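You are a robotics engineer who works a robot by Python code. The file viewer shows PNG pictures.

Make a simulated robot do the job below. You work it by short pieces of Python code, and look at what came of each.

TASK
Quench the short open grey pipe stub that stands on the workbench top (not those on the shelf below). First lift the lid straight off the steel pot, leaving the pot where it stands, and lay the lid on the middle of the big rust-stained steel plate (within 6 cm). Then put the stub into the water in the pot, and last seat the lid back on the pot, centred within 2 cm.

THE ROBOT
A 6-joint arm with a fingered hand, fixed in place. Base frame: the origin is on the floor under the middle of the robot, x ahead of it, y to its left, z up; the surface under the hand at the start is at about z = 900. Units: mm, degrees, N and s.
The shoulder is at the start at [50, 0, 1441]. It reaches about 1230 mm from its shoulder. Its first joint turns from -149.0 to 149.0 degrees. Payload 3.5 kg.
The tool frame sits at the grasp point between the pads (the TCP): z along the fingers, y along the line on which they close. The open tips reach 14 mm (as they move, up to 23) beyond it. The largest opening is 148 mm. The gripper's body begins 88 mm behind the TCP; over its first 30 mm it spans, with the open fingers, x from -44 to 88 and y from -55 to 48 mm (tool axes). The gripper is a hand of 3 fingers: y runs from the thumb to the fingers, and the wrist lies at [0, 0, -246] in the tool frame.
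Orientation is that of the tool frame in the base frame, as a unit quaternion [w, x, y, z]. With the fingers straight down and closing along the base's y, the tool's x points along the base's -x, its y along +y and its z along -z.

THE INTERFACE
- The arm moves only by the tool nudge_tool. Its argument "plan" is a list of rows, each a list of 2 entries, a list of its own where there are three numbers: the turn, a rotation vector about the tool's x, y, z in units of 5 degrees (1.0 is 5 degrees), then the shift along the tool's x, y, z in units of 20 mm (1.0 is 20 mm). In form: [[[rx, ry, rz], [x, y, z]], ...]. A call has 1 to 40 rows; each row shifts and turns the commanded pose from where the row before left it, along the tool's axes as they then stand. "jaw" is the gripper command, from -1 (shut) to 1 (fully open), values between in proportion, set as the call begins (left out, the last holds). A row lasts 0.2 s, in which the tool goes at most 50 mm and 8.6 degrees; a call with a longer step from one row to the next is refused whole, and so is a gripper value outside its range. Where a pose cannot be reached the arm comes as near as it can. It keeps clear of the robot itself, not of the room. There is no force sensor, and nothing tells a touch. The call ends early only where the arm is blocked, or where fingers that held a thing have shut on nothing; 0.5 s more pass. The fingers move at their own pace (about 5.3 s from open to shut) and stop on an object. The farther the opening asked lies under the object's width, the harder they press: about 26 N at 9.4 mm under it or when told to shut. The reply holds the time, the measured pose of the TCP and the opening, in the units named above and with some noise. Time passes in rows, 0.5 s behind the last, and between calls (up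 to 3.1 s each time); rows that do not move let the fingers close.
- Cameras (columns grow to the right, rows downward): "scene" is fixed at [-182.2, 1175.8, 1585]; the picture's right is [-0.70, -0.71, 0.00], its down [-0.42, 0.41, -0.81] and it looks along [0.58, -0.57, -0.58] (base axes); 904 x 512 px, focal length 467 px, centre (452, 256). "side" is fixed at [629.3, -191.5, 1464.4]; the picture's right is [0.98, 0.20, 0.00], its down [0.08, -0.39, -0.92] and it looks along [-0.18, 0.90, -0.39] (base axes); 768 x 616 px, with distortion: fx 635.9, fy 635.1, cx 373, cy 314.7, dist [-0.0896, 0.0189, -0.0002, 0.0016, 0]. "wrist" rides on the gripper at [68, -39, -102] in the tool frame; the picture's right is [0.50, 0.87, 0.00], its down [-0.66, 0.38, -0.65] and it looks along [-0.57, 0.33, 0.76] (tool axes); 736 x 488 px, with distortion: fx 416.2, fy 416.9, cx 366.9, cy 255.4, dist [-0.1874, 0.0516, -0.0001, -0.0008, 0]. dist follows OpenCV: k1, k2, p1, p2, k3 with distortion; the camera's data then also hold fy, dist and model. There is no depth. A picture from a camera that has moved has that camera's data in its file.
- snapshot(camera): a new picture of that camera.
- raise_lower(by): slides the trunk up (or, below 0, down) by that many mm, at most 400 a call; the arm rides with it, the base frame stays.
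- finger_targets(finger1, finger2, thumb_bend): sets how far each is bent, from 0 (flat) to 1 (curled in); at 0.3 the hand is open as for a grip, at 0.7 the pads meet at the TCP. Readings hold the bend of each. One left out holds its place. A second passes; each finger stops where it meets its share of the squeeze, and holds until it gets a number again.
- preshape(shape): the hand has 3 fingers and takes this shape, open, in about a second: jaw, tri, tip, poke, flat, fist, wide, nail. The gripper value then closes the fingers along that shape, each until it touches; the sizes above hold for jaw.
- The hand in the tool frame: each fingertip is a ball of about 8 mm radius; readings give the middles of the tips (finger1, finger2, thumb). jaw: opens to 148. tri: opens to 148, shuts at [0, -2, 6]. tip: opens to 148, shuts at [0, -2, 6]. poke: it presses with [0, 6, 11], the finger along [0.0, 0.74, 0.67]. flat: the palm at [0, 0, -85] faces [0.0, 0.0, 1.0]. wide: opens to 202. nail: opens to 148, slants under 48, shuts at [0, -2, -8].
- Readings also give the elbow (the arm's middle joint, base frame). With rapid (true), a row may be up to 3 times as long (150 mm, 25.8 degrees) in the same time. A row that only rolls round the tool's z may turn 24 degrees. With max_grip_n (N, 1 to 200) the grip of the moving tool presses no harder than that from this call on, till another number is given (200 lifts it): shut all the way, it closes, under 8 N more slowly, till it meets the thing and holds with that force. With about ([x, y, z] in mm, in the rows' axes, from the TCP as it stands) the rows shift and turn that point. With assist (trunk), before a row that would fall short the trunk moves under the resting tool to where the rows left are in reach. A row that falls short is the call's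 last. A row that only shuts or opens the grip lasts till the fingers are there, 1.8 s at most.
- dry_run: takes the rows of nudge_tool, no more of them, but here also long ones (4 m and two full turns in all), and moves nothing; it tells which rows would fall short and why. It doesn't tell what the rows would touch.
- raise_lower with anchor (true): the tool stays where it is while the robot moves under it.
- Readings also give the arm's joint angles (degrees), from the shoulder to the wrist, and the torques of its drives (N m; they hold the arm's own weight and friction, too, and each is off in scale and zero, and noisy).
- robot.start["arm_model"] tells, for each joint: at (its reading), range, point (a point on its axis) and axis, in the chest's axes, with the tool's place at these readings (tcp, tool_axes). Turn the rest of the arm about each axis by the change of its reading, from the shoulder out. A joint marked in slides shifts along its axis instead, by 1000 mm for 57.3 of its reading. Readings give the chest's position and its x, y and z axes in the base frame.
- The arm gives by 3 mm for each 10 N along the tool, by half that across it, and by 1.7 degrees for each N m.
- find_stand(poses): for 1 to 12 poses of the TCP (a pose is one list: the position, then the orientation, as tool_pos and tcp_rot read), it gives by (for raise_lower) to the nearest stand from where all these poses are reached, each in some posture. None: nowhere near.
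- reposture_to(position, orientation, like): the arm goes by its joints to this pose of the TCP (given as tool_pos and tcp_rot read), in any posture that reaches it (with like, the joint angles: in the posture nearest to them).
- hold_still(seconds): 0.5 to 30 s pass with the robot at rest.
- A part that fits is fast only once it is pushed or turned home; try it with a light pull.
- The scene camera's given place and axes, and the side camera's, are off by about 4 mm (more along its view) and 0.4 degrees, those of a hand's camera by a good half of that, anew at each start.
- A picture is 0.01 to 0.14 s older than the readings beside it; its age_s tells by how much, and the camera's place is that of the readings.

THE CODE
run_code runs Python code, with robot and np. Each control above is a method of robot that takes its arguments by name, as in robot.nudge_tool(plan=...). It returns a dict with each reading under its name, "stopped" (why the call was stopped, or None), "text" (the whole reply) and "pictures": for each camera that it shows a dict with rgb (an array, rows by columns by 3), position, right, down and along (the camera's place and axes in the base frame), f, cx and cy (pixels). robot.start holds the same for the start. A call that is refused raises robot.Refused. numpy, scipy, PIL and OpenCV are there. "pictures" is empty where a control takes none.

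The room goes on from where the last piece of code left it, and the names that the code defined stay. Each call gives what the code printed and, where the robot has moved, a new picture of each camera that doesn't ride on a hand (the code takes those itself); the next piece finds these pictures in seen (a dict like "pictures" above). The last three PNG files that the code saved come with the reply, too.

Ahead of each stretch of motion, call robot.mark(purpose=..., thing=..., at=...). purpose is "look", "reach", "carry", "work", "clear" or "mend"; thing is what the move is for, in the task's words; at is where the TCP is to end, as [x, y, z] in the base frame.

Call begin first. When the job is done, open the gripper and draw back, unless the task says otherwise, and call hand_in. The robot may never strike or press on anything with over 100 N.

Request:
begin()

```text
The code runs in /workdir/runs/start0.
time_s: 0.0
tool_pos: [624.4, 387.5, 1193.6]
tcp_rot: [0.0, 0.0, 1.0, -0.001]
opening: 147.9
shape: jaw
bend: [0.3, 0.3, 0.3]
fingertips: [[70.8, 41.2, 6.2], [-70.7, 41.1, 5.6], [0.0, -82.1, 6.2]]
joint angles: [-34.1, 0.0, 6.5, 8.0, 0.0, -90.0, -55.9]
joint torques: [0.11, 0.05, 0.14, 0.31, -0.03, -0.03, 0.01]
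elbow: [542.0, 335.0, 1443.9]
trunk travel left (down, up): [-956.0, 14.0]
chest position: [0.2, 0.5, 1440.8]
chest axes: [[1.0, -0.0002, 0.0], [0.0002, 1.0, -0.0001], [0.0, 0.0001, 1.0]]
at 0 s; pictures: scene, side
```

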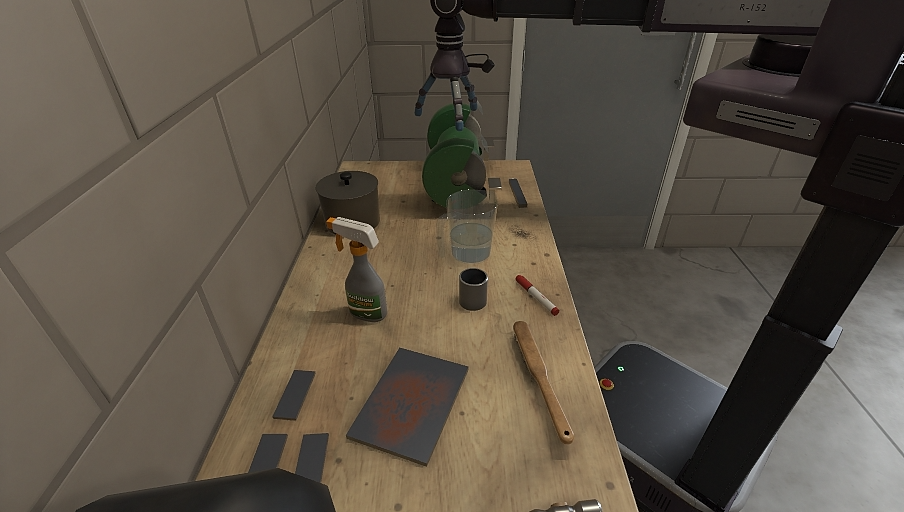

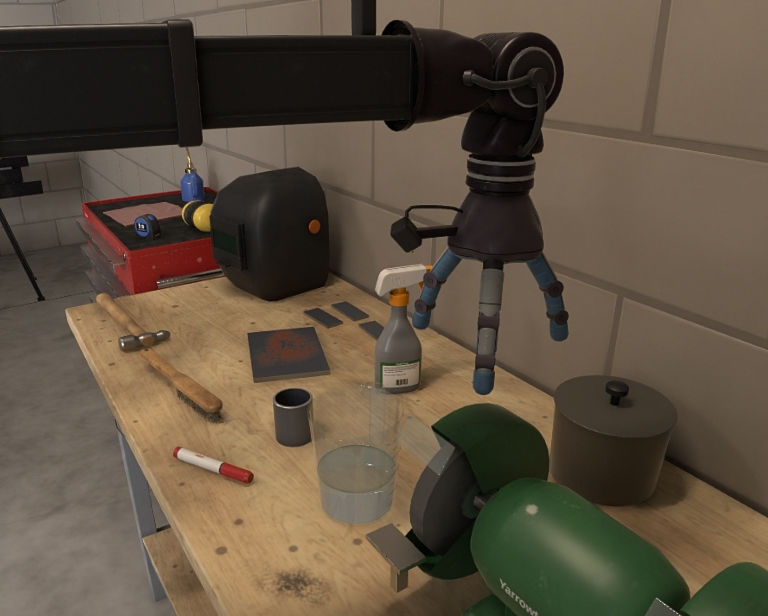

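```python
import json
s=robot.start
for k,v in s.items():
    if k not in('pictures','text'): print(k,v)
for c,p in s['pictures'].items():
    print(c,{k:v for k,v in p.items() if k!='rgb'})
w=robot.snapshot(camera='wrist')
print({k:v for k,v in w['pictures']['wrist'].items() if k!='rgb'})
from PIL import Image
Image.fromarray(w['pictures']['wrist']['rgb']).save('w0.png')
for c in ['scene','side']:
    im=Image.fromarray(s['pictures'][c]['rgb']); im.resize((im.width*2,im.height*2),Image.LANCZOS).save(c+'0.png')
```

```text
stopped None
time_s 0.0
tool_pos [624.4, 387.5, 1193.6]
tcp_rot [0.0, 0.0, 1.0, -0.001]
opening 147.9
shape jaw
bend [0.3, 0.3, 0.3]
fingertips [[70.8, 41.2, 6.2], [-70.7, 41.1, 5.6], [0.0, -82.1, 6.2]]
joint angles [-34.1, 0.0, 6.5, 8.0, 0.0, -90.0, -55.9]
joint torques [0.11, 0.05, 0.14, 0.31, -0.03, -0.03, 0.01]
elbow [542.0, 335.0, 1443.9]
trunk travel left (down, up) [-956.0, 14.0]
chest position [0.2, 0.5, 1440.8]
chest axes [[1.0, -0.0002, 0.0], [0.0002, 1.0, -0.0001], [0.0, 0.0001, 1.0]]
arm_model {'at': [-34.1, 0.0, 6.49, 8.04, 0.0, -90.0, -55.88], 'range': [[-147.0, 147.0], [0.0, 0.0], [0.0, 16.0], [0.0, 16.0], [-164.0, 164.0], [-115.0, 115.0], [-172.0, 172.0]], 'point': [[50.0, -0.1, -109.9], [50.1, -0.2, 0.1], [408.8, 242.8, 0.1], [541.6, 332.7, 0.1], [541.6, 332.7, 0.1], [624.4, 388.8, 0.1], [624.4, 388.8, -64.9]], 'axis': [[0.0, 0.0001, -1.0], [0.0, 0.0, 0.0], [0.8281, 0.5607, 0.0], [0.8281, 0.5607, 0.0], [0.8281, 0.5607, 0.0], [0.5607, -0.828, -0.0001], [0.0, 0.0001, -1.0]], 'slides': [False, False, True, True, False, False, False], 'tcp': [624.4, 388.8, -245.6], 'tool_axes': [[-1.0, 0.0002, 0.0], [0.0002, 1.0, 0.0001], [0.0, 0.0001, -1.0]]}
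scene {'position': array([-182.2, 1175.8, 1585. ]), 'right': array([-0.7002, -0.714 ,  0.    ]), 'down': array([-0.4177,  0.4096, -0.811 ]), 'along': array([ 0.5791, -0.5678, -0.585 ]), 'f': 467.0, 'cx': 452.0, 'cy': 256.0, 'age_s': 0.042}
wrist {'position': array([ 557.1,  349.1, 1297.8]), 'right': array([-5.010e-01,  8.654e-01, -7.000e-04]), 'down': array([0.6554, 0.3799, 0.6527]), 'along': array([ 0.5652,  0.3265, -0.7576]), 'f': 416.2, 'cx': 366.9, 'cy': 255.4, 'fy': 416.9, 'dist': array([-1.874e-01,  5.160e-02, -1.000e-04, -8.000e-04,  0.000e+00]), 'model': 'radial', 'age_s': 0.019}
side {'position': array([ 629.3, -191.5, 1464.4]), 'right': array([0.9805, 0.1967, 0.    ]), 'down': array([ 0.0772, -0.385 , -0.9197]), 'along': array([-0.1809,  0.9017, -0.3927]), 'f': 635.9, 'cx': 373.0, 'cy': 314.7, 'fy': 635.1, 'dist': array([-0.0896,  0.0189, -0.0002,  0.0016,  0.    ]), 'model': 'radial', 'age_s': 0.037}
{'position': array([ 557.1,  349.1, 1297.8]), 'right': array([-5.010e-01,  8.654e-01, -7.000e-04]), 'down': array([0.6554, 0.3799, 0.6527]), 'along': array([ 0.5652,  0.3265, -0.7576]), 'f': 416.2, 'cx': 366.9, 'cy': 255.4, 'fy': 416.9, 'dist': array([-1.874e-01,  5.160e-02, -1.000e-04, -8.000e-04,  0.000e+00]), 'model': 'radial', 'age_s': 0.019}
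at 0 s; pictures: w0.png, scene0.png, side0.png
```

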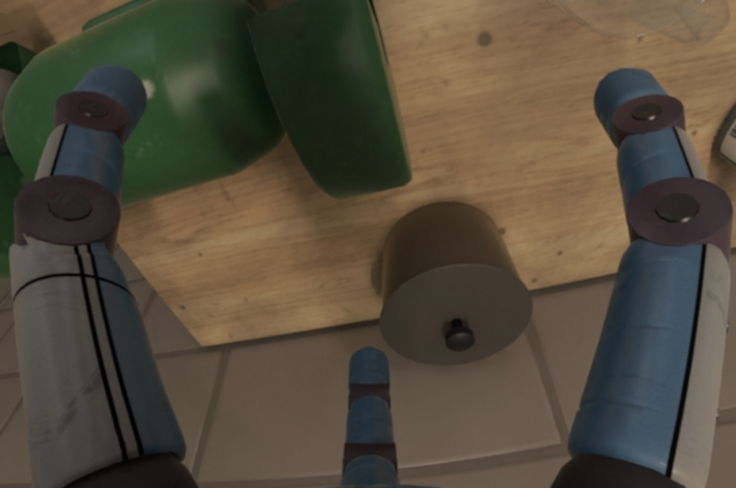

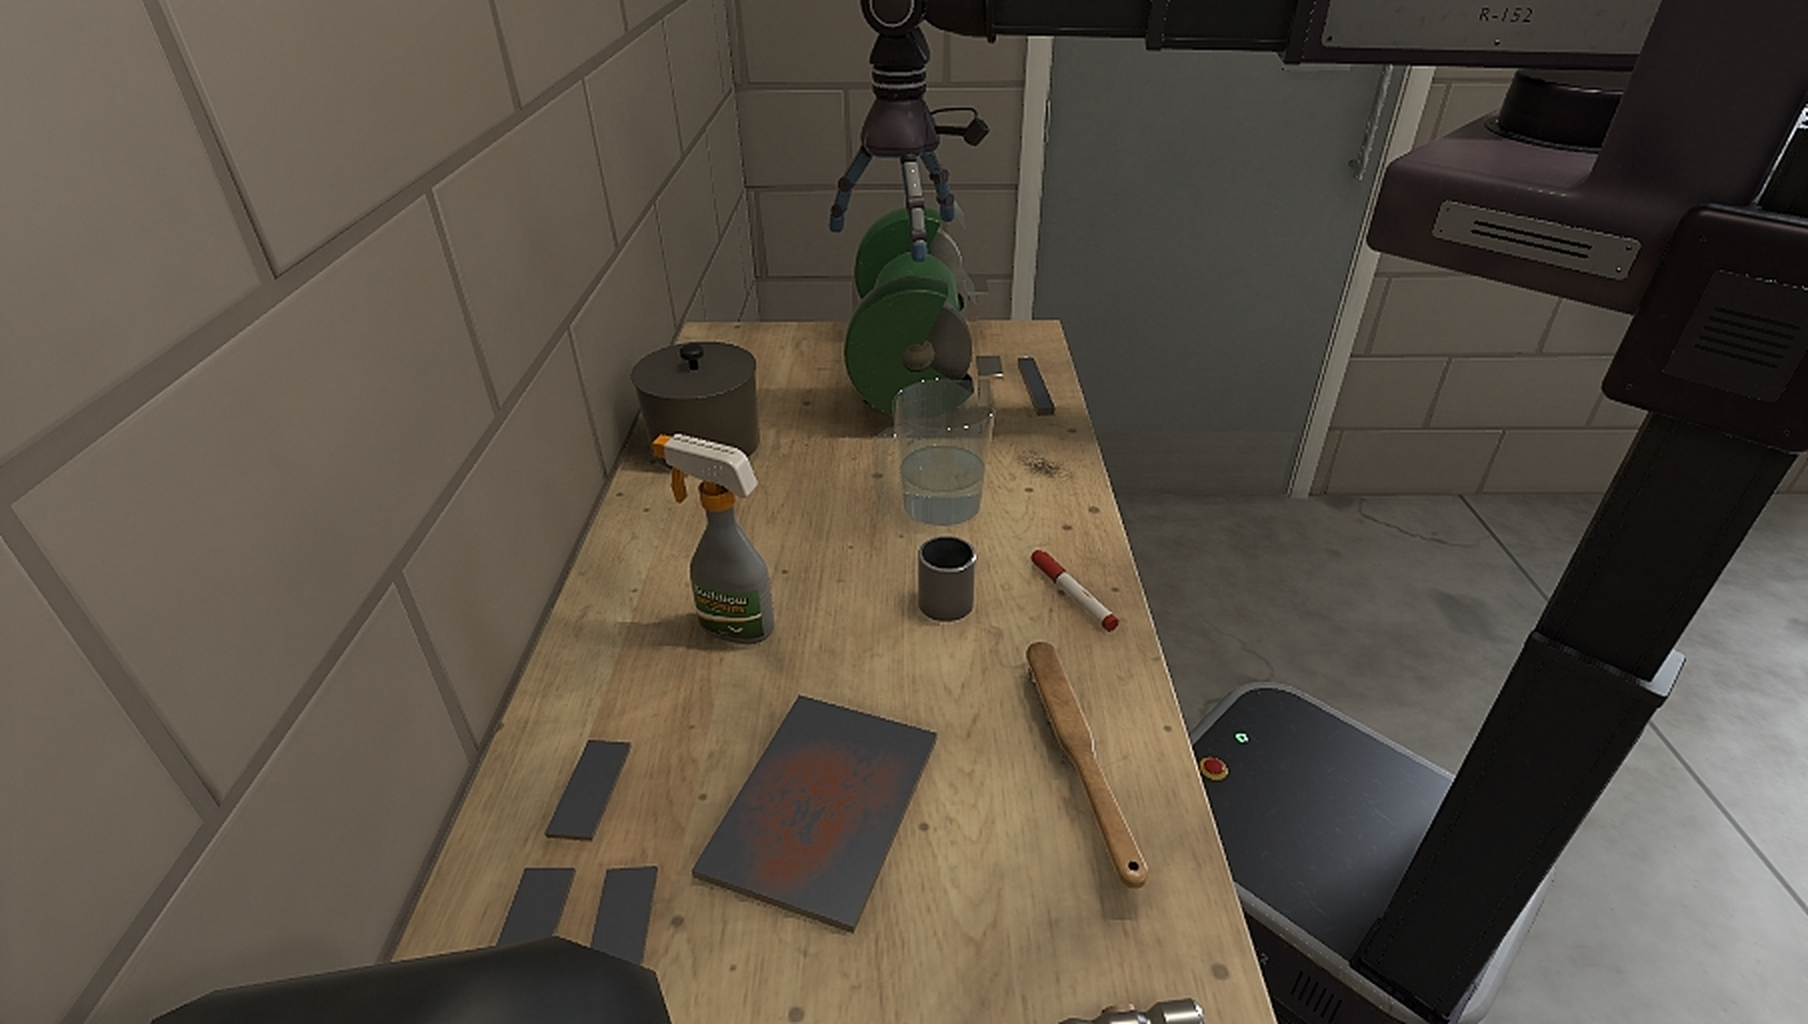

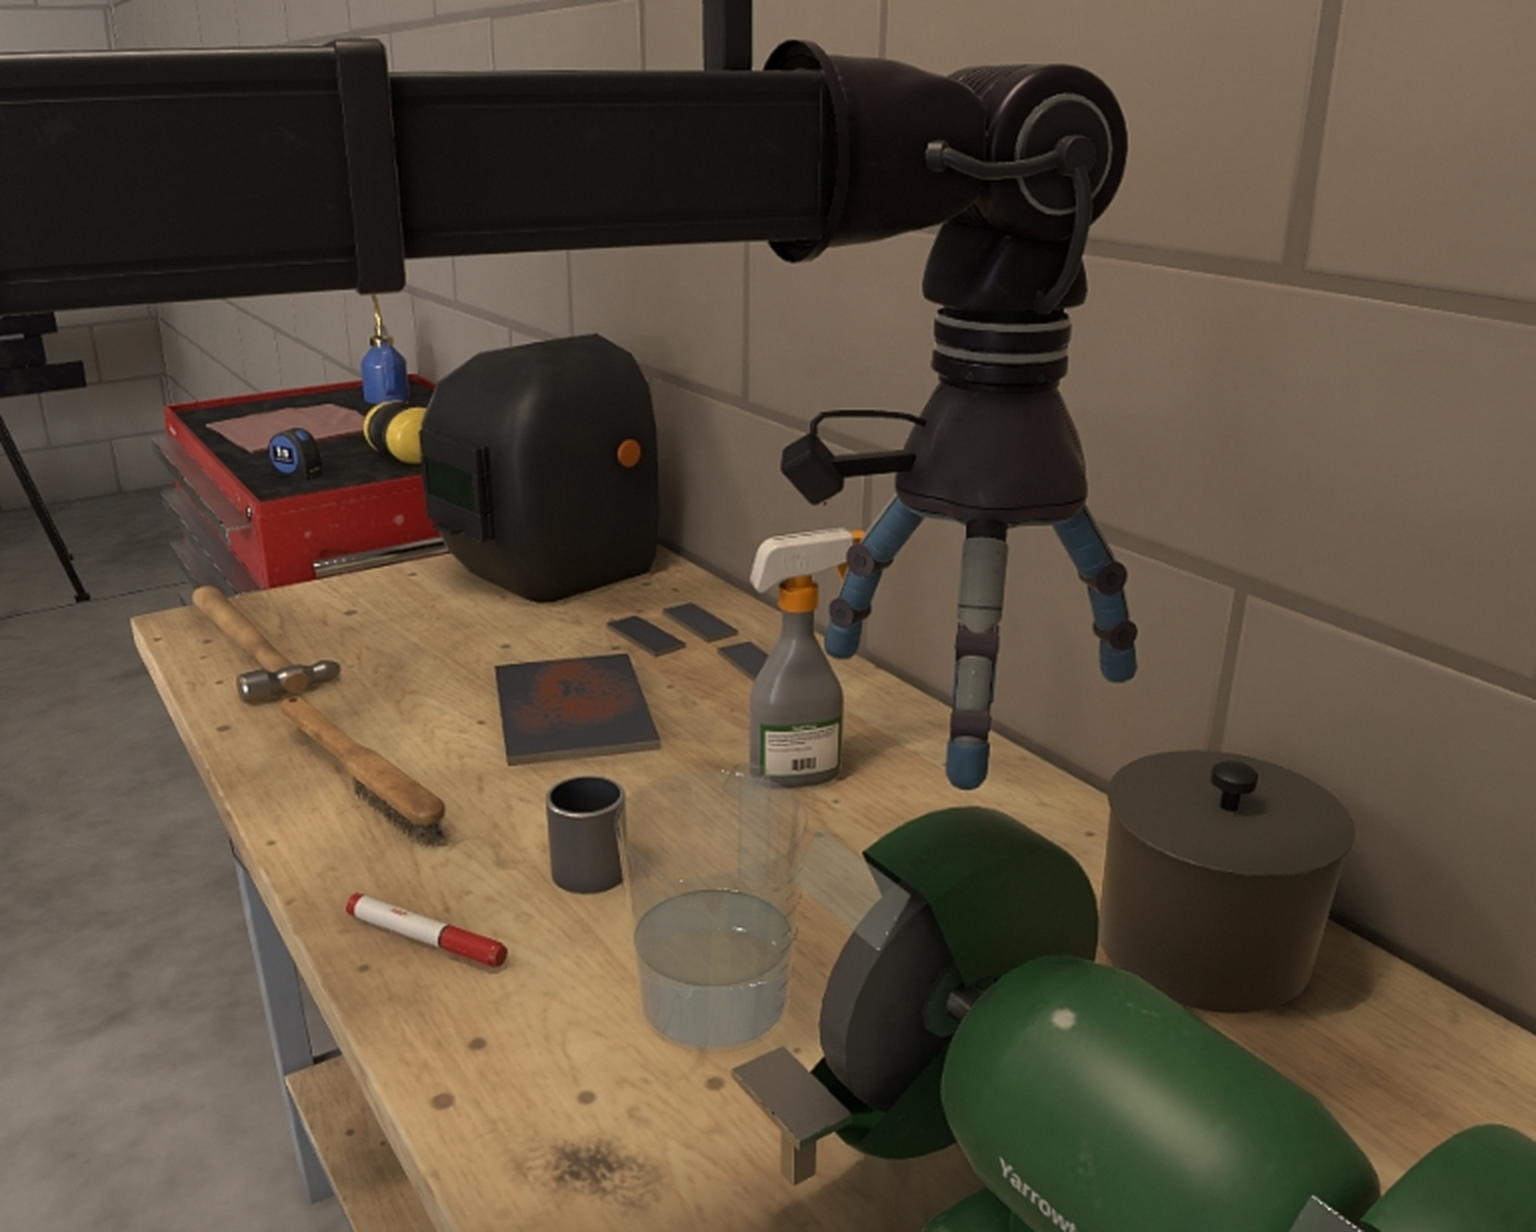

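```python
import cv2
from scipy.spatial.transform import Rotation as Rot
from scipy.optimize import least_squares
from PIL import ImageDraw
def camK(p):
    K=np.array([[p['f'],0,p['cx']],[0,p.get('fy',p['f']),p['cy']],[0,0,1.]])
    d=np.array(p.get('dist',np.zeros(5)),float)
    R=np.array([p['right'],p['down'],p['along']],float)
    u,_,vt=np.linalg.svd(R); R=u@vt
    return K,d,R,np.array(p['position'],float)
def proj(p,X):
    K,d,R,c=camK(p); X=np.atleast_2d(np.array(X,float))
    Y=(X-c)@R.T
    uv,_=cv2.projectPoints(Y,np.zeros(3),np.zeros(3),K,d)
    return uv.reshape(-1,2)
def ray(p,uv):
    K,d,R,c=camK(p)
    n=cv2.undistortPointsIter(np.array(uv,float).reshape(1,1,2),K,d,None,None,(3,100,1e-9)).ravel()
    v=R.T@np.array([n[0],n[1],1]); return c,v/np.linalg.norm(v)
def onz(p,uv,z):
    c,v=ray(p,uv); return c+v*(z-c[2])/v[2]
def tri(obs):
    A=np.zeros((3,3));b=np.zeros(3)
    rs=[ray(p,uv) for p,uv in obs]
    for c,v in rs:
        M=np.eye(3)-np.outer(v,v);A+=M;b+=M@c
    X=np.linalg.solve(A,b)
    return X,[round(float(np.linalg.norm(np.cross(X-c,v))),1) for c,v in rs]
def crop(p,box,sc,name,pts=None,gain=1.0,grid=True):
    a=np.clip(p['rgb'].astype(float)*gain,0,255).astype(np.uint8)
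    im=Image.fromarray(a).crop(box).resize(((box[2]-box[0])*sc,(box[3]-box[1])*sc),Image.BICUBIC)
    d=ImageDraw.Draw(im)
    if grid:
        for x in range((box[0]+9)//10*10,box[2],10):
            X=(x-box[0]+.5)*sc; d.line([(X,0),(X,8)],fill=(255,255,0)); 
            if x%20==0:d.text((X+2,8),str(x),fill=(255,255,0))
        for y in range((box[1]+9)//10*10,box[3],10):
            Y=(y-box[1]+.5)*sc; d.line([(0,Y),(8,Y)],fill=(255,255,0)); 
            if y%20==0:d.text((10,Y-4),str(y),fill=(255,255,0))
    if pts is not None:
        for u,v in pts:
            X=(u-box[0]+.5)*sc;Y=(v-box[1]+.5)*sc
            d.ellipse([X-1,Y-1,X+1,Y+1],fill=(0,255,255))
    im.save(name)
P0=dict(s['pictures'])
np.set_printoptions(precision=2,suppress=True)
crop(P0['scene'],(305,160,395,245),10,'a.png',gain=1.8)
crop(P0['side'],(540,360,690,515),6,'b.png',gain=1.8)
crop(P0['wrist'],(365,190,545,375),5,'c.png',gain=1.8)
```

```text
at 0 s; pictures: a.png, b.png, c.png
```

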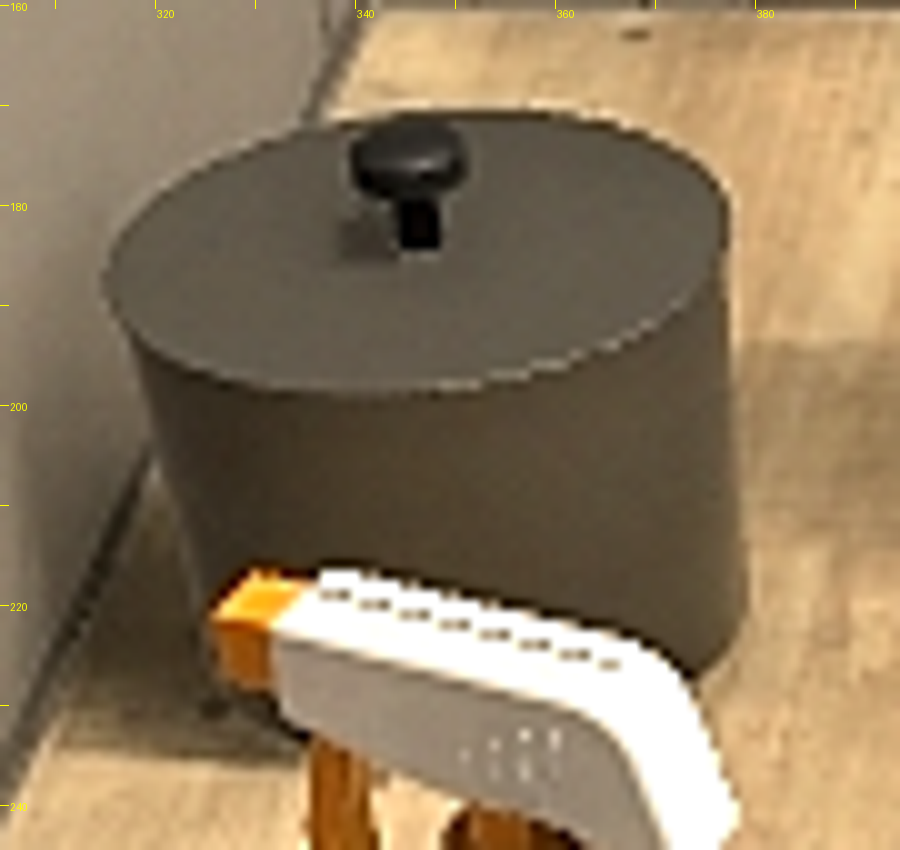

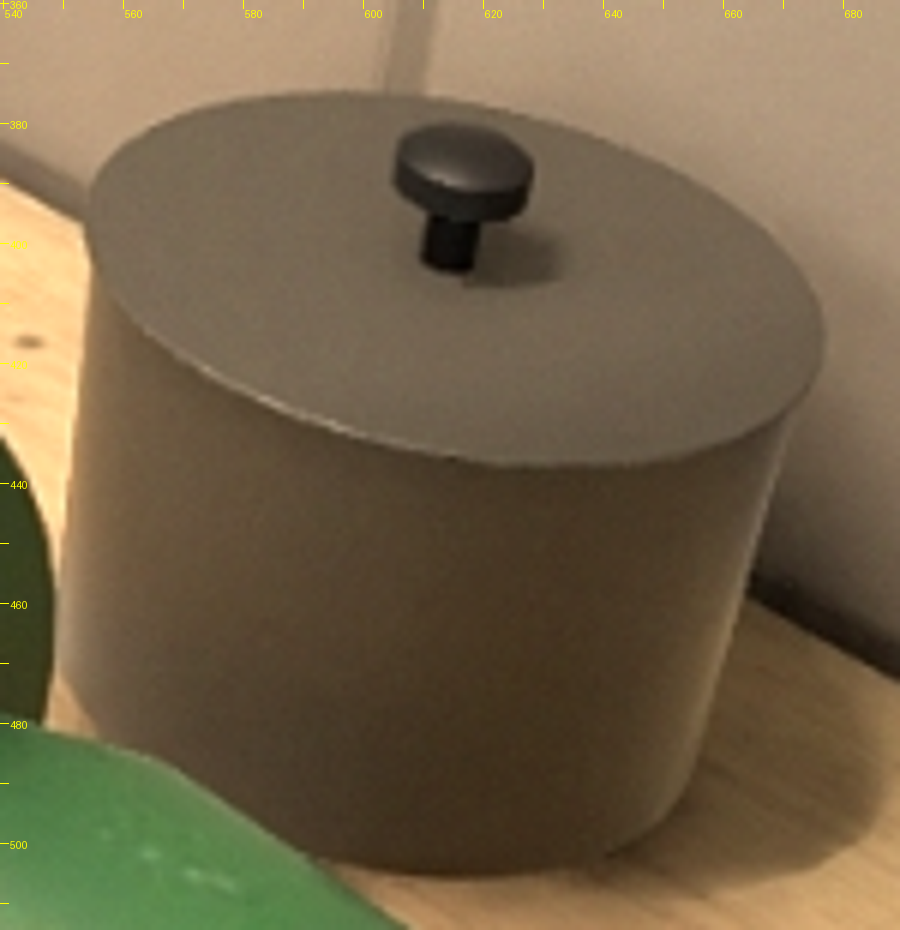

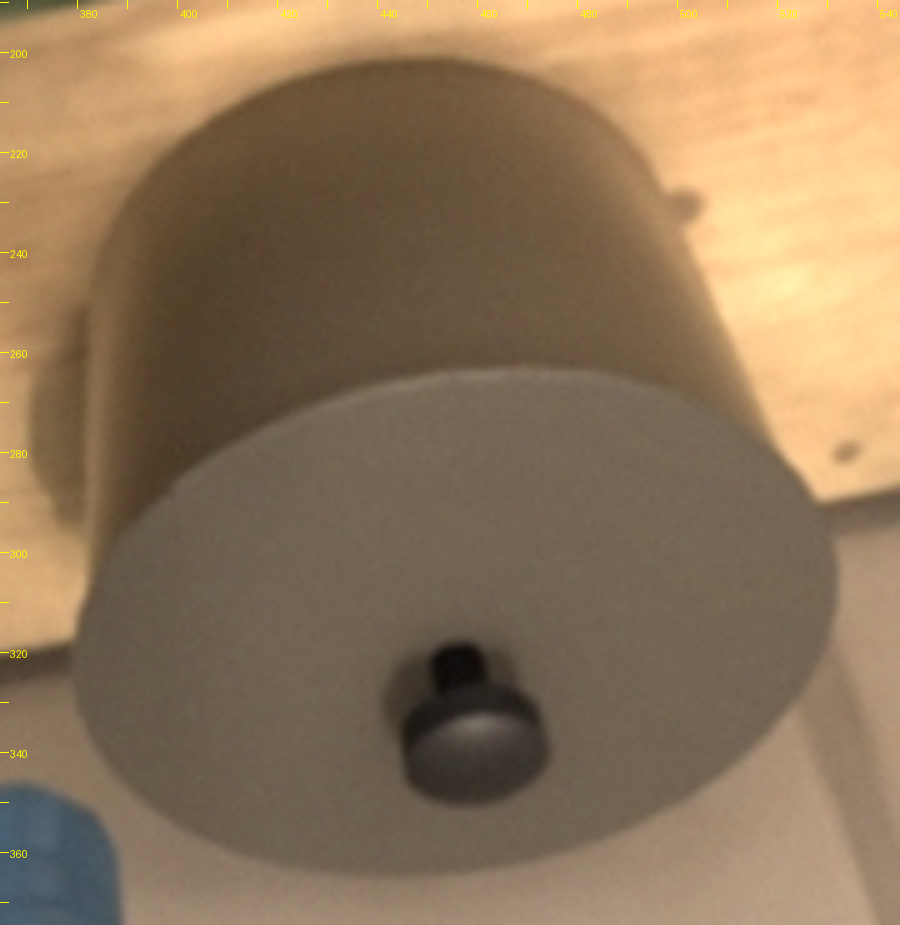

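```python
sc,sd,wr=P0['scene'],P0['side'],P0['wrist']
def px(box,s,pts): return [((x/s)-.5+box[0],(y/s)-.5+box[1]) for x,y in pts]
A=lambda pts:px((305,160),10,pts);B=lambda pts:px((540,360),6,pts);C=lambda pts:px((365,190),5,pts)
print('knob head',tri([(sc,A([(408,162)])[0]),(sd,B([(464,174)])[0]),(wr,C([(475,745)])[0])]))
print('stem base',tri([(sc,A([(420,240)])[0]),(sd,B([(448,260)])[0]),(wr,C([(457,662)])[0])]))
def fitcircle(obs,x0,fixz=None,fixr=None):
    def res(x):
        z=x[2] if fixz is None else fixz; r=x[3] if fixr is None else fixr
        t=np.linspace(0,2*np.pi,1441)
        X=np.c_[x[0]+r*np.cos(t),x[1]+r*np.sin(t),np.full_like(t,z)]
        out=[]
        for p,pts in obs:
            uv=proj(p,X); a=uv[:-1];b=uv[1:];ab=b-a
            for q in pts:
                q=np.array(q);tt=np.clip(((q-a)*ab).sum(1)/(ab*ab).sum(1),0,1)
                e=q-(a+ab*tt[:,None]);dd=np.linalg.norm(e,axis=1);i=dd.argmin()
                out.append(dd[i]*np.sign(ab[i,0]*e[i,1]-ab[i,1]*e[i,0]))
        return out
    r=least_squares(res,x0,diff_step=1e-5); return r.x,np.sqrt(np.mean(r.fun**2))
la=A([(102,285),(130,215),(220,150),(330,120),(520,110),(650,135),(715,175),(730,220),(690,300),(600,350),(480,385),(350,395),(220,378),(130,335)])
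lb=B([(85,220),(110,160),(200,108),(330,90),(560,123),(700,183),(790,255),(826,335),(790,410),(690,455),(570,467),(450,458),(330,428),(220,382),(130,320)])
lc=C([(73,660),(100,565),(180,482),(300,412),(420,375),(530,366),(660,385),(770,445),(825,520),(838,580),(800,700),(700,785),(560,853),(400,878),(250,860),(130,785)])
print('lid all',fitcircle([(sc,la),(sd,lb),(wr,lc)],[800,560,1020,85]))
print('lid sc sd',fitcircle([(sc,la),(sd,lb)],[800,560,1020,85]))
print('lid wr sd',fitcircle([(wr,lc),(sd,lb)],[800,560,1020,85]))
print('lid wr sc',fitcircle([(wr,lc),(sc,la)],[800,560,1020,85]))
pb=B([(330,862),(450,877),(560,868),(640,838),(685,790),(75,700)]);pc=C([(110,230),(180,140),(290,78),(410,58),(520,75),(600,115),(645,165)])
print('pot base',fitcircle([(sd,pb),(wr,pc)],[800,560,900,80]))
crop(sc,(445,255,505,320),14,'a.png',gain=1.5)
crop(sd,(260,375,330,455),12,'b.png',gain=1.5)
crop(sd,(235,315,345,395),9,'c.png',gain=1.5)
```

```text
knob head (array([ 803.63,  597.77, 1040.38]), [2.6, 2.4, 4.3])
stem base (array([ 803.62,  597.56, 1018.07]), [2.3, 2.2, 4.0])
lid all (array([ 801.99,  597.62, 1015.88,   81.95]), np.float64(1.699912849728386))
lid sc sd (array([ 805.76,  596.22, 1018.  ,   81.64]), np.float64(0.3386992219001397))
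lid wr sd (array([ 803.44,  600.66, 1013.04,   82.39]), np.float64(1.6952289577862993))
lid wr sc (array([ 798.33,  595.9 , 1017.42,   80.92]), np.float64(1.2384639423135804))
pot base (array([802.65, 598.3 , 903.57,  77.13]), np.float64(1.1069679997652506))
at 0 s; pictures: a.png, b.png, c.png
```

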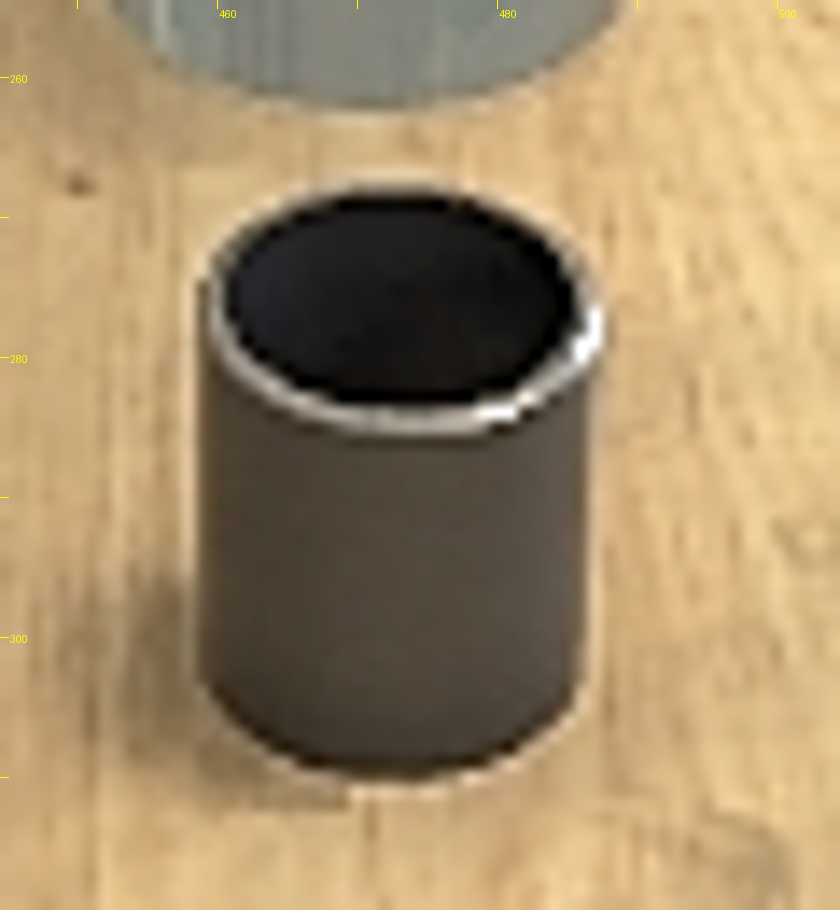

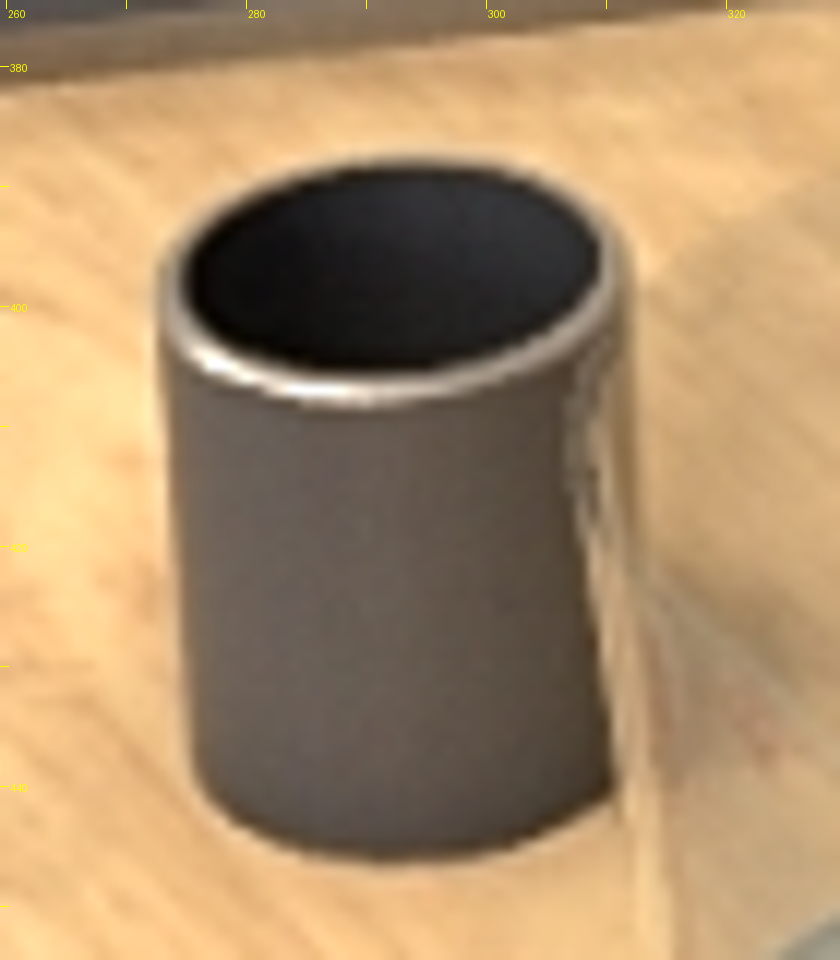

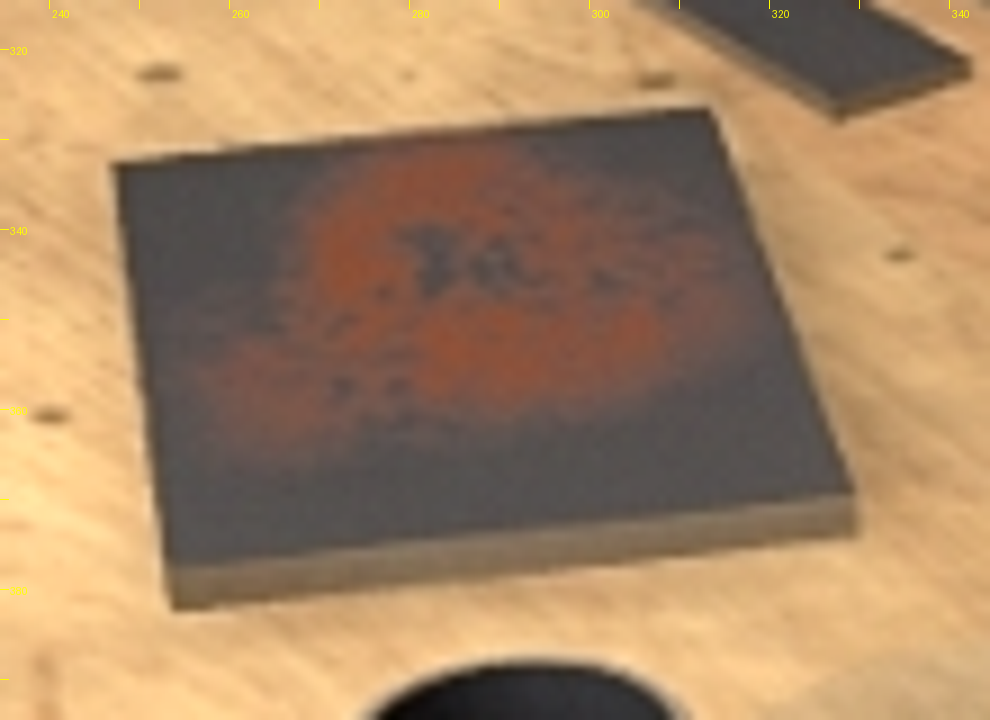

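```python
A2=lambda pts:px((445,255),14,pts);B2=lambda pts:px((260,375),12,pts);C2=lambda pts:px((235,315),9,pts)
sa=A2([(222,295),(260,228),(390,185),(500,210),(578,305),(530,378),(410,407),(290,378)])
sb=B2([(180,280),(240,205),(420,157),(540,182),(603,255),(530,335),(370,373),(240,348)])
print('stub inner top',fitcircle([(sc,sa),(sd,sb)],[370,570,970,25]))
print('stub base',fitcircle([(sc,A2([(205,680),(270,750),(390,783),(500,762),(575,700)])),(sd,B2([(200,790),(270,842),(400,862),(520,845),(610,800)]))],[370,570,900,28]))
cs=C2([(112,163),(710,107),(855,490),(170,570)])
cc=[(426.3,463.0),(346.2,436),(399.5,347.8),(468,366.3)]
pl=[]
for a,b in zip(cc,cs):
    X,e=tri([(sc,a),(sd,b)]);pl.append(X);print('plate',X,e)
pl=np.array(pl);print(pl.mean(0),[np.linalg.norm(pl[i]-pl[i-1]) for i in range(4)])
print('plate bottom corner',onz(sd,C2([(174,611)])[0],900),onz(sd,C2([(858,535)])[0],900))
h=lambda x,y:(x/2-.25,y/2-.25)
print('bottle nozzle',tri([(sc,h(660,446)),(sd,h(860,540))]))
print('bottle back',tri([(sc,h(752,480)),(sd,h(757,570))]))
print('bottle collar',tri([(sc,h(717,497)),(sd,h(798,597))]))
print('glass water',tri([(sc,h(942,468)),(sd,h(712,937))]))
print('glass top',tri([(sc,h(944,403)),(sd,h(712,810))]))
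print('grinder top',tri([(sc,h(905,282)),(sd,h(940,820))]))
print('knots',tri([(sc,h(924,827)),(sd,C2([(50,415)])[0])]),tri([(sc,h(677,921)),(sd,C2([(655,80)])[0])]),tri([(sc,h(702,797)),(sd,C2([(899,255)])[0])]),tri([(sc,h(1093,511)),(sd,h(443,1101))]),tri([(sc,h(1068,527)),(sd,h(477,1043))]))
print('back edge',onz(sc,h(686,323),900),onz(sc,h(400,950),900),onz(wr,(202,346),900),onz(wr,(610,274),900))
def Rq(q): return Rot.from_quat([q[1],q[2],q[3],q[0]])
def tips(r): return np.array(r['tool_pos'])+Rq(r['tcp_rot']).apply(r['fingertips'])
T=tips(s);print(T)
crop(sc,(400,60,500,140),9,'a.png',pts=proj(sc,T),gain=1.6)
crop(sd,(400,290,590,405),6,'b.png',pts=proj(sd,T),gain=1.6)
crop(wr,(0,0,736,488),2,'c.png',pts=proj(wr,T),gain=1.6,grid=False)
```

```text
stub inner top (array([343.86, 601.17, 973.55,  26.64]), np.float64(0.7654287781465301))
stub base (array([358.4 , 566.7 , 886.14,  45.72]), np.float64(2.9990254033965345))
plate [131.39 930.1  910.65] [5.1, 5.1]
plate [258.02 990.5  908.59] [5.3, 5.3]
plate [343.37 808.19 911.02] [3.9, 3.9]
plate [217.43 747.58 911.66] [4.0, 4.0]
[237.55 869.09 910.48] [np.float64(201.79336539554959), np.float64(140.3077493948478), np.float64(201.31563598750344), np.float64(139.76801084868953)]
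plate bottom corner [218.7  754.67 900.  ] [345.85 813.68 900.  ]
bottle nozzle (array([ 523.8 ,  811.09, 1116.45]), [1.2, 1.2])
bottle back (array([ 442.64,  768.05, 1097.9 ]), [3.7, 3.7])
bottle collar (array([ 475.31,  787.14, 1070.26]), [2.1, 2.1])
glass water (array([473.69, 468.42, 957.57]), [0.3, 0.3])
glass top (array([ 472.69,  471.36, 1050.91]), [2.0, 2.0])
grinder top (array([ 621.68,  378.83, 1123.97]), [7.3, 7.3])
knots (array([159.33, 823.58, 902.06]), [4.5, 4.5]) (array([ 235.49, 1021.05,  900.71]), [4.7, 4.7]) (array([318.68, 939.6 , 900.23]), [3.7, 3.7]) (array([331.64, 344.48, 903.25]), [2.0, 2.0]) (array([332.5 , 395.62, 904.81]), [2.7, 2.7])
back edge [1166.1   387.45  900.  ] [ 358.47 1182.69  900.  ] [1156.99  385.65  900.  ] [711.87 834.46 900.  ]
[[ 553.6   428.69 1187.32]
 [ 695.1   428.59 1187.92]
 [ 624.4   305.39 1187.56]]
at 0 s; pictures: a.png, b.png, c.png
```

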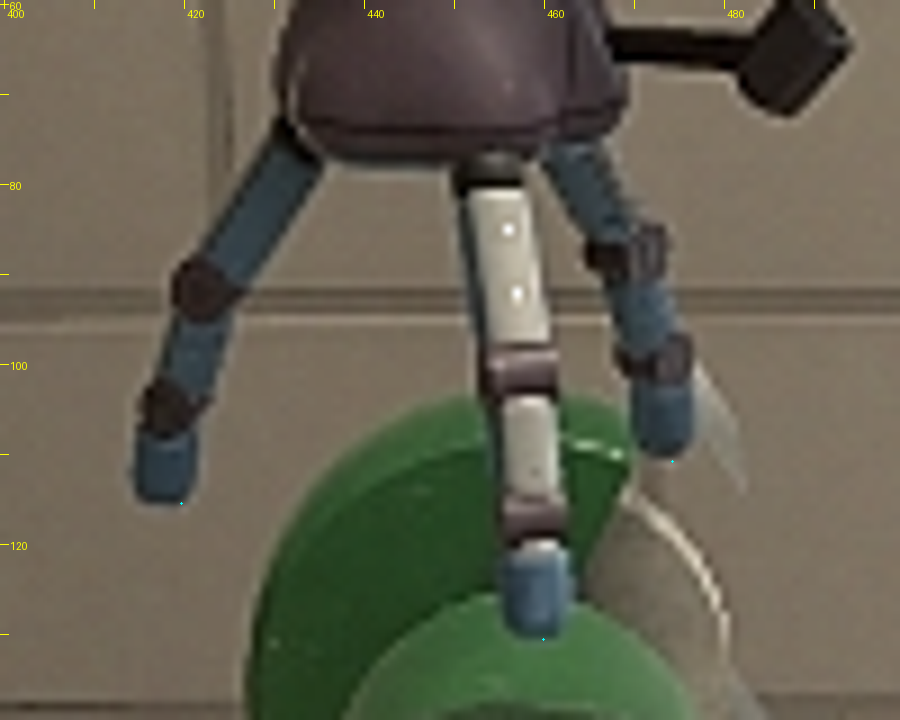

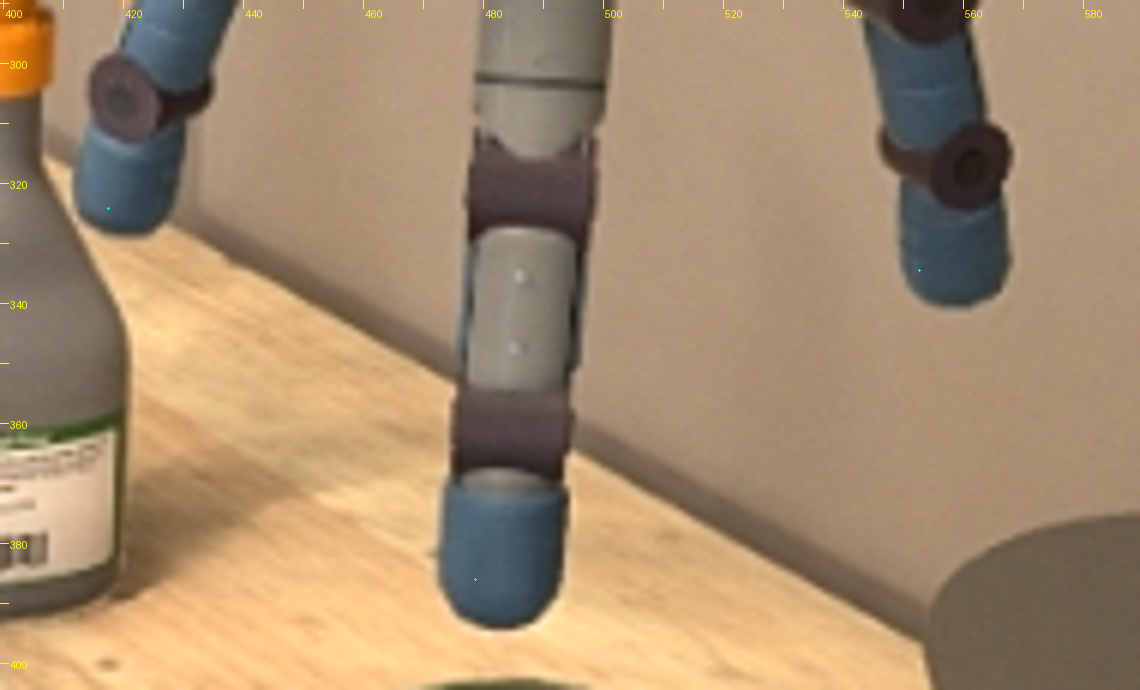

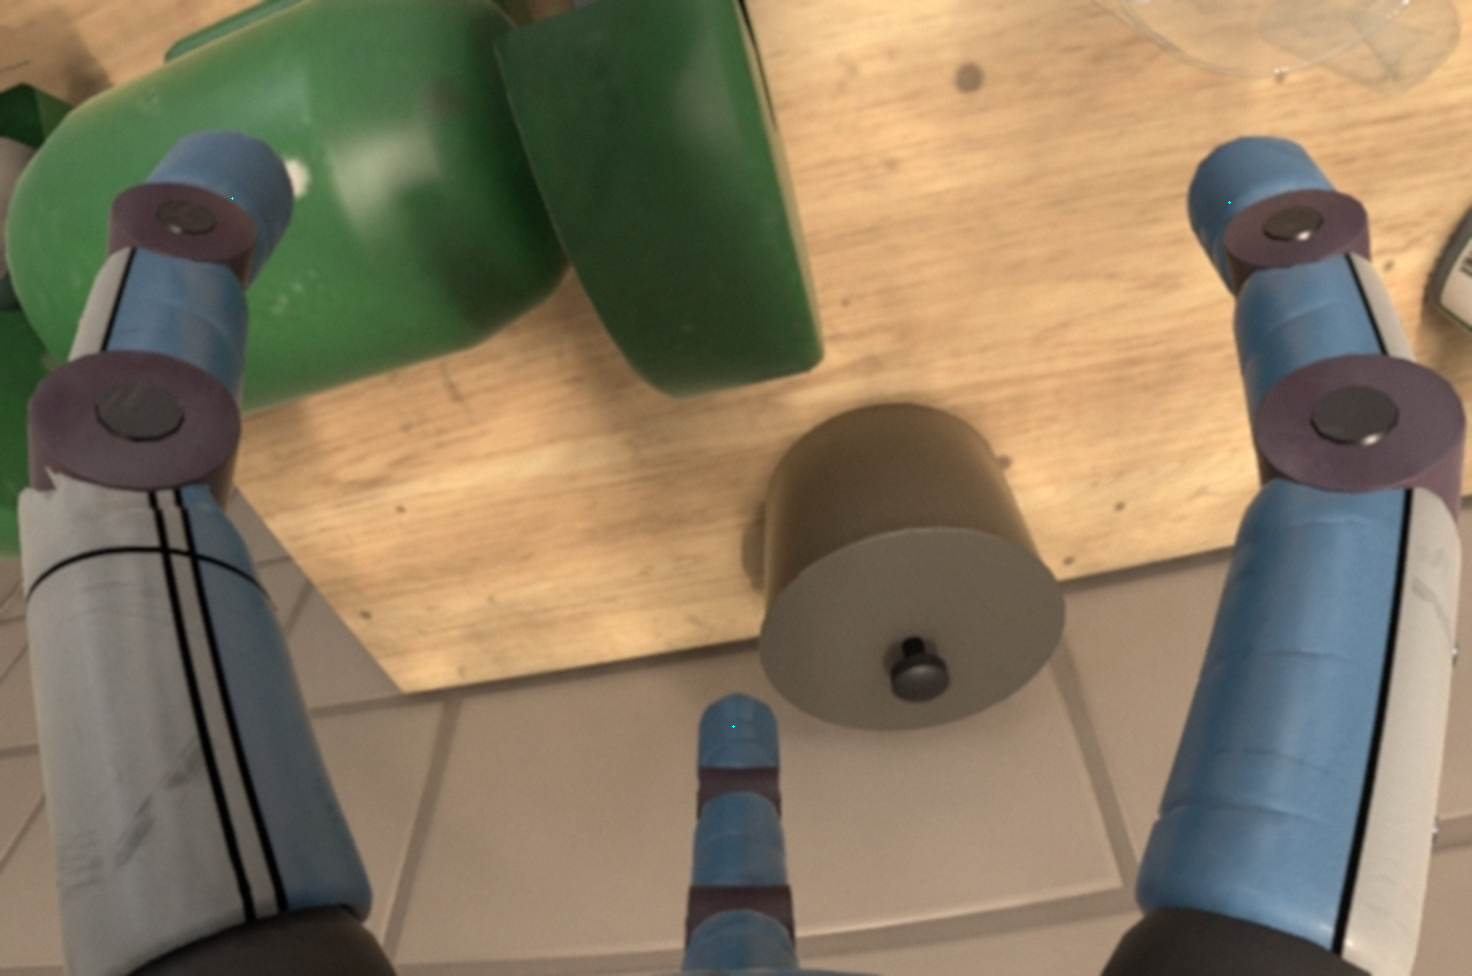

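```python
def show(r):
    print(r['text'] if 'text' in r else r)
for plan in ([[[0,0,0],[0,0,7.5]]], [[[0,0,0],[-9,10.5,0]],[[0,0,0],[0,0,7.5]]], [[[0,0,0],[0,0,1]]]*14):
    show(robot.dry_run(plan=plan))
show(robot.find_stand(poses=[[803,597,1040,0,0,1,0]]))
show(robot.find_stand(poses=[[803,597,1040,0,0,1,0],[803,597,1190,0,0,1,0],[238,869,940,0,0,1,0]]))
print('stub inner top',fitcircle([(sc,sa),(sd,sb)],[344,601,973,25]))
print('stub base',fitcircle([(sc,A2([(205,680),(270,750),(390,783),(500,762),(575,700)])),(sd,B2([(200,790),(270,842),(400,862),(520,845),(610,800)]))],[344,601,900,29]))
```

```text
would fall short: row 1 (row 1: the arm can't take that pose from this posture; short by 149.0 mm and 0.0 degrees; the last pose is in reach with the trunk moved by -150.0 mm; with assist the robot looks for a place from which the rows are in reach)
fingertips at the last pose, as now bent (base frame): [[553.0, 430.0, 1039.0], [695.0, 430.0, 1039.0], [624.0, 307.0, 1039.0]]
would fall short: row 2 (row 2: joint 3 at its end (1 is at the shoulder); short by 151.0 mm and 0.0 degrees; the last pose is in reach with the trunk moved by -150.0 mm; with assist the robot looks for a place from which the rows are in reach)
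fingertips at the last pose, as now bent (base frame): [[733.0, 640.0, 1039.0], [875.0, 640.0, 1039.0], [804.0, 517.0, 1039.0]]
would fall short: row 1, 2, 3, 4, 5, 6, 7, 8, 9, 10, 11, 12, 13, 14 (row 1: the arm can't take that pose from this posture; short by 20.0 mm and 0.0 degrees; no clear posture reaches the last pose from here; with assist the robot looks for a place from which the rows are in reach)
fingertips at the last pose, as now bent (base frame): [[553.0, 430.0, 909.0], [695.0, 430.0, 909.0], [624.0, 307.0, 909.0]]
by: None
by: None
stub inner top (array([343.86, 601.17, 973.55,  26.64]), np.float64(0.765428778464427))
stub base (array([342.93, 601.64, 903.04,  30.19]), np.float64(0.8381157528440321))
at 0 s; pictures: scene, side
```

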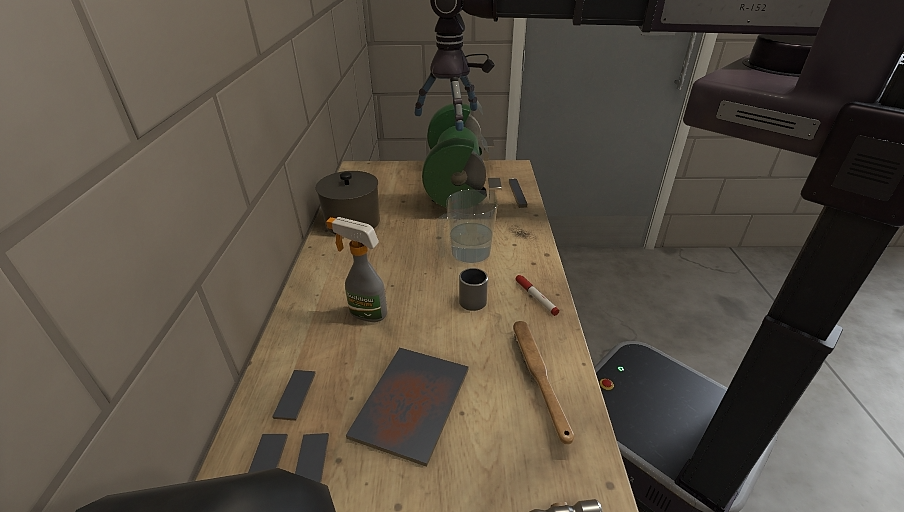

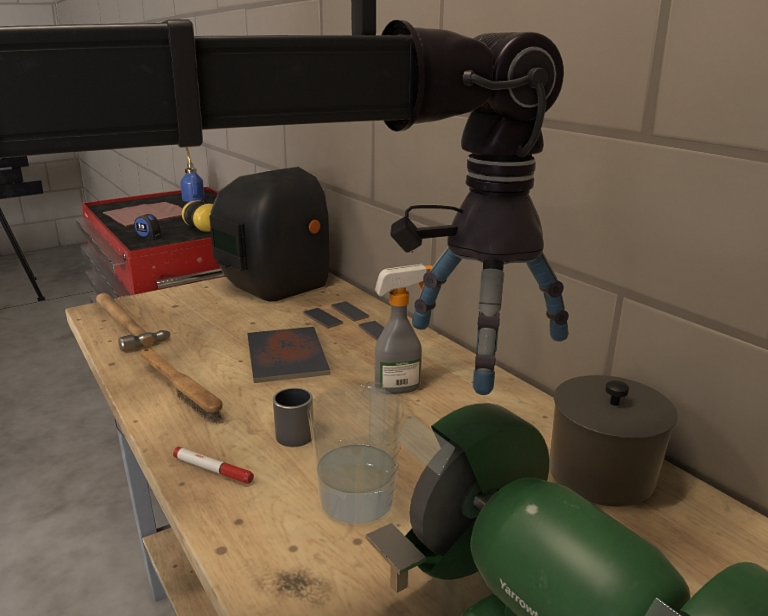

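```python
A3=lambda pts:px((400,60),9,pts);B3=lambda pts:px((400,290),6,pts)
pts={
'knob':{'scene':A([(408,162)])[0],'side':B([(464,174)])[0],'wrist':C([(475,745)])[0]},
'stem':{'scene':A([(420,240)])[0],'side':B([(448,260)])[0],'wrist':C([(457,662)])[0]},
'stub':{'scene':A2([(400,296)])[0],'side':B2([(392,266)])[0]},
'k1':{'scene':h(924,827),'side':C2([(50,415)])[0]},
'k2':{'scene':h(677,921),'side':C2([(655,80)])[0]},
'k3':{'scene':h(702,797),'side':C2([(899,255)])[0]},
'k4':{'scene':h(1093,511),'side':h(443,1101)},
'k5':{'scene':h(1068,527),'side':h(477,1043)},
'k6':{'scene':h(877,476),'wrist':h(969,77)},
'k7':{'scene':h(619,495),'wrist':h(1119,506),'side':h(1089,833)},
'k8':{'scene':h(686,323),'wrist':h(403,692)},
}
for i in range(4): pts['p%d'%i]={'scene':cc[i],'side':cs[i]}
tipobs={'scene':A3([(537,608),(165,474),(663,430)]),'side':B3([(126,192),(955,258),(501,575)]),'wrist':[h(1258,200),h(738,733),h(226,194)]}
names=list(pts);cams=['scene','side','wrist']
def adj(p,x):
    K,d,R,c=camK(p);q=dict(p);R2=Rot.from_rotvec(np.radians(x[3:6])).as_matrix()@R
    q['position']=c+R.T@x[:3];q['right'],q['down'],q['along']=R2;return q
X0=np.array([tri([(P0[c],uv) for c,uv in pts[n].items()])[0] for n in names])
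def res(x):
    out=[];Q={}
    for i,c in enumerate(cams):
        e=x[6*i:6*i+6];Q[c]=adj(P0[c],e);k=.55 if c=='wrist' else 1
        out+=list(e/(k*np.array([3,3,5,.3,.3,.3])))
    zt,dr,dz=x[18:21];out+=[(zt-900)/4,dr/4,dz/4]
    X=x[21:].reshape(-1,3)
    for n,Xi in zip(names,X):
        for c,uv in pts[n].items(): out+=list((proj(Q[c],Xi)[0]-uv)/.5)
        if n[0]=='k' and n!='knob': out.append((Xi[2]-zt)/.3)
    ft=np.array(s['fingertips']);ft=ft+np.c_[ft[:,:2]/82*dr,np.full(3,dz)]
    Tt=np.array([624.4,388.2,1194.8])+Rq([0,0,1,0]).apply(ft)
    for c in cams: out+=list(((proj(Q[c],Tt)-np.array(tipobs[c]))/(2 if c=='wrist' else .7)).ravel())
    return np.array(out)
r=least_squares(res,np.r_[np.zeros(18),900,0,0,X0.ravel()])
print(r.x[:18].reshape(3,6),r.x[18:21],np.sqrt(np.mean(r.fun**2)))
for n,Xi in zip(names,r.x[21:].reshape(-1,3)):print(n,Xi)
CAL={c:r.x[6*i:6*i+6] for i,c in enumerate(cams)}
cal=lambda c,p:adj(p,CAL[c])
sc,sd,wr=[cal(c,P0[c]) for c in cams]
print('lid',fitcircle([(sc,la),(sd,lb),(wr,lc)],[803,597,1016,82]))
print('pot base',fitcircle([(sd,pb),(wr,pc)],[803,597,902,78]))
print('stub inner top',fitcircle([(sc,sa),(sd,sb)],[344,601,973,25]))
print('bottle top',tri([(sc,h(675,436)),(sd,h(845,528))]))
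print('helmet',onz(sd,h(540,600),900),onz(sd,h(655,565),900))
crop(sc,(410,95,520,225),7,'a.png',gain=1.6)
crop(sd,(295,360,560,610),4,'b.png',gain=1.6)
```

```text
[[-3.61  5.63 10.97 -0.16 -0.43  0.56]
 [ 0.28 -0.45 -9.33  0.08  0.58  0.77]
 [-2.28  0.92 -2.09  0.22 -0.38 -0.48]] [900.79   2.71  -1.45] 2.231811254034443
knob [ 800.53  598.18 1042.07]
stem [ 800.63  598.05 1019.82]
stub [337.55 597.17 970.82]
k1 [152.78 816.89 900.73]
k2 [ 225.82 1013.67  900.81]
k3 [308.93 934.11 900.72]
k4 [329.85 337.4  900.74]
k5 [329.83 390.26 900.9 ]
k6 [573.75 484.89 900.92]
k7 [729.36 747.31 900.77]
k8 [1156.36  385.35  900.73]
p0 [124.08 922.73 909.51]
p1 [248.11 983.81 908.61]
p2 [335.31 804.18 910.06]
p3 [211.15 741.87 909.68]
lid (array([ 801.14,  599.4 , 1017.72,   81.97]), np.float64(1.0898177576145573))
pot base (array([802.38, 600.39, 902.09,  74.76]), np.float64(0.27712508565855754))
stub inner top (array([337.63, 597.05, 971.23,  26.66]), np.float64(0.2951103382224795))
bottle top (array([ 500.02,  802.88, 1127.98]), [2.5, 2.5])
helmet [  95.47 1129.95  900.  ] [ 196.5  1278.28  900.  ]
at 0 s; pictures: a.png, b.png
```

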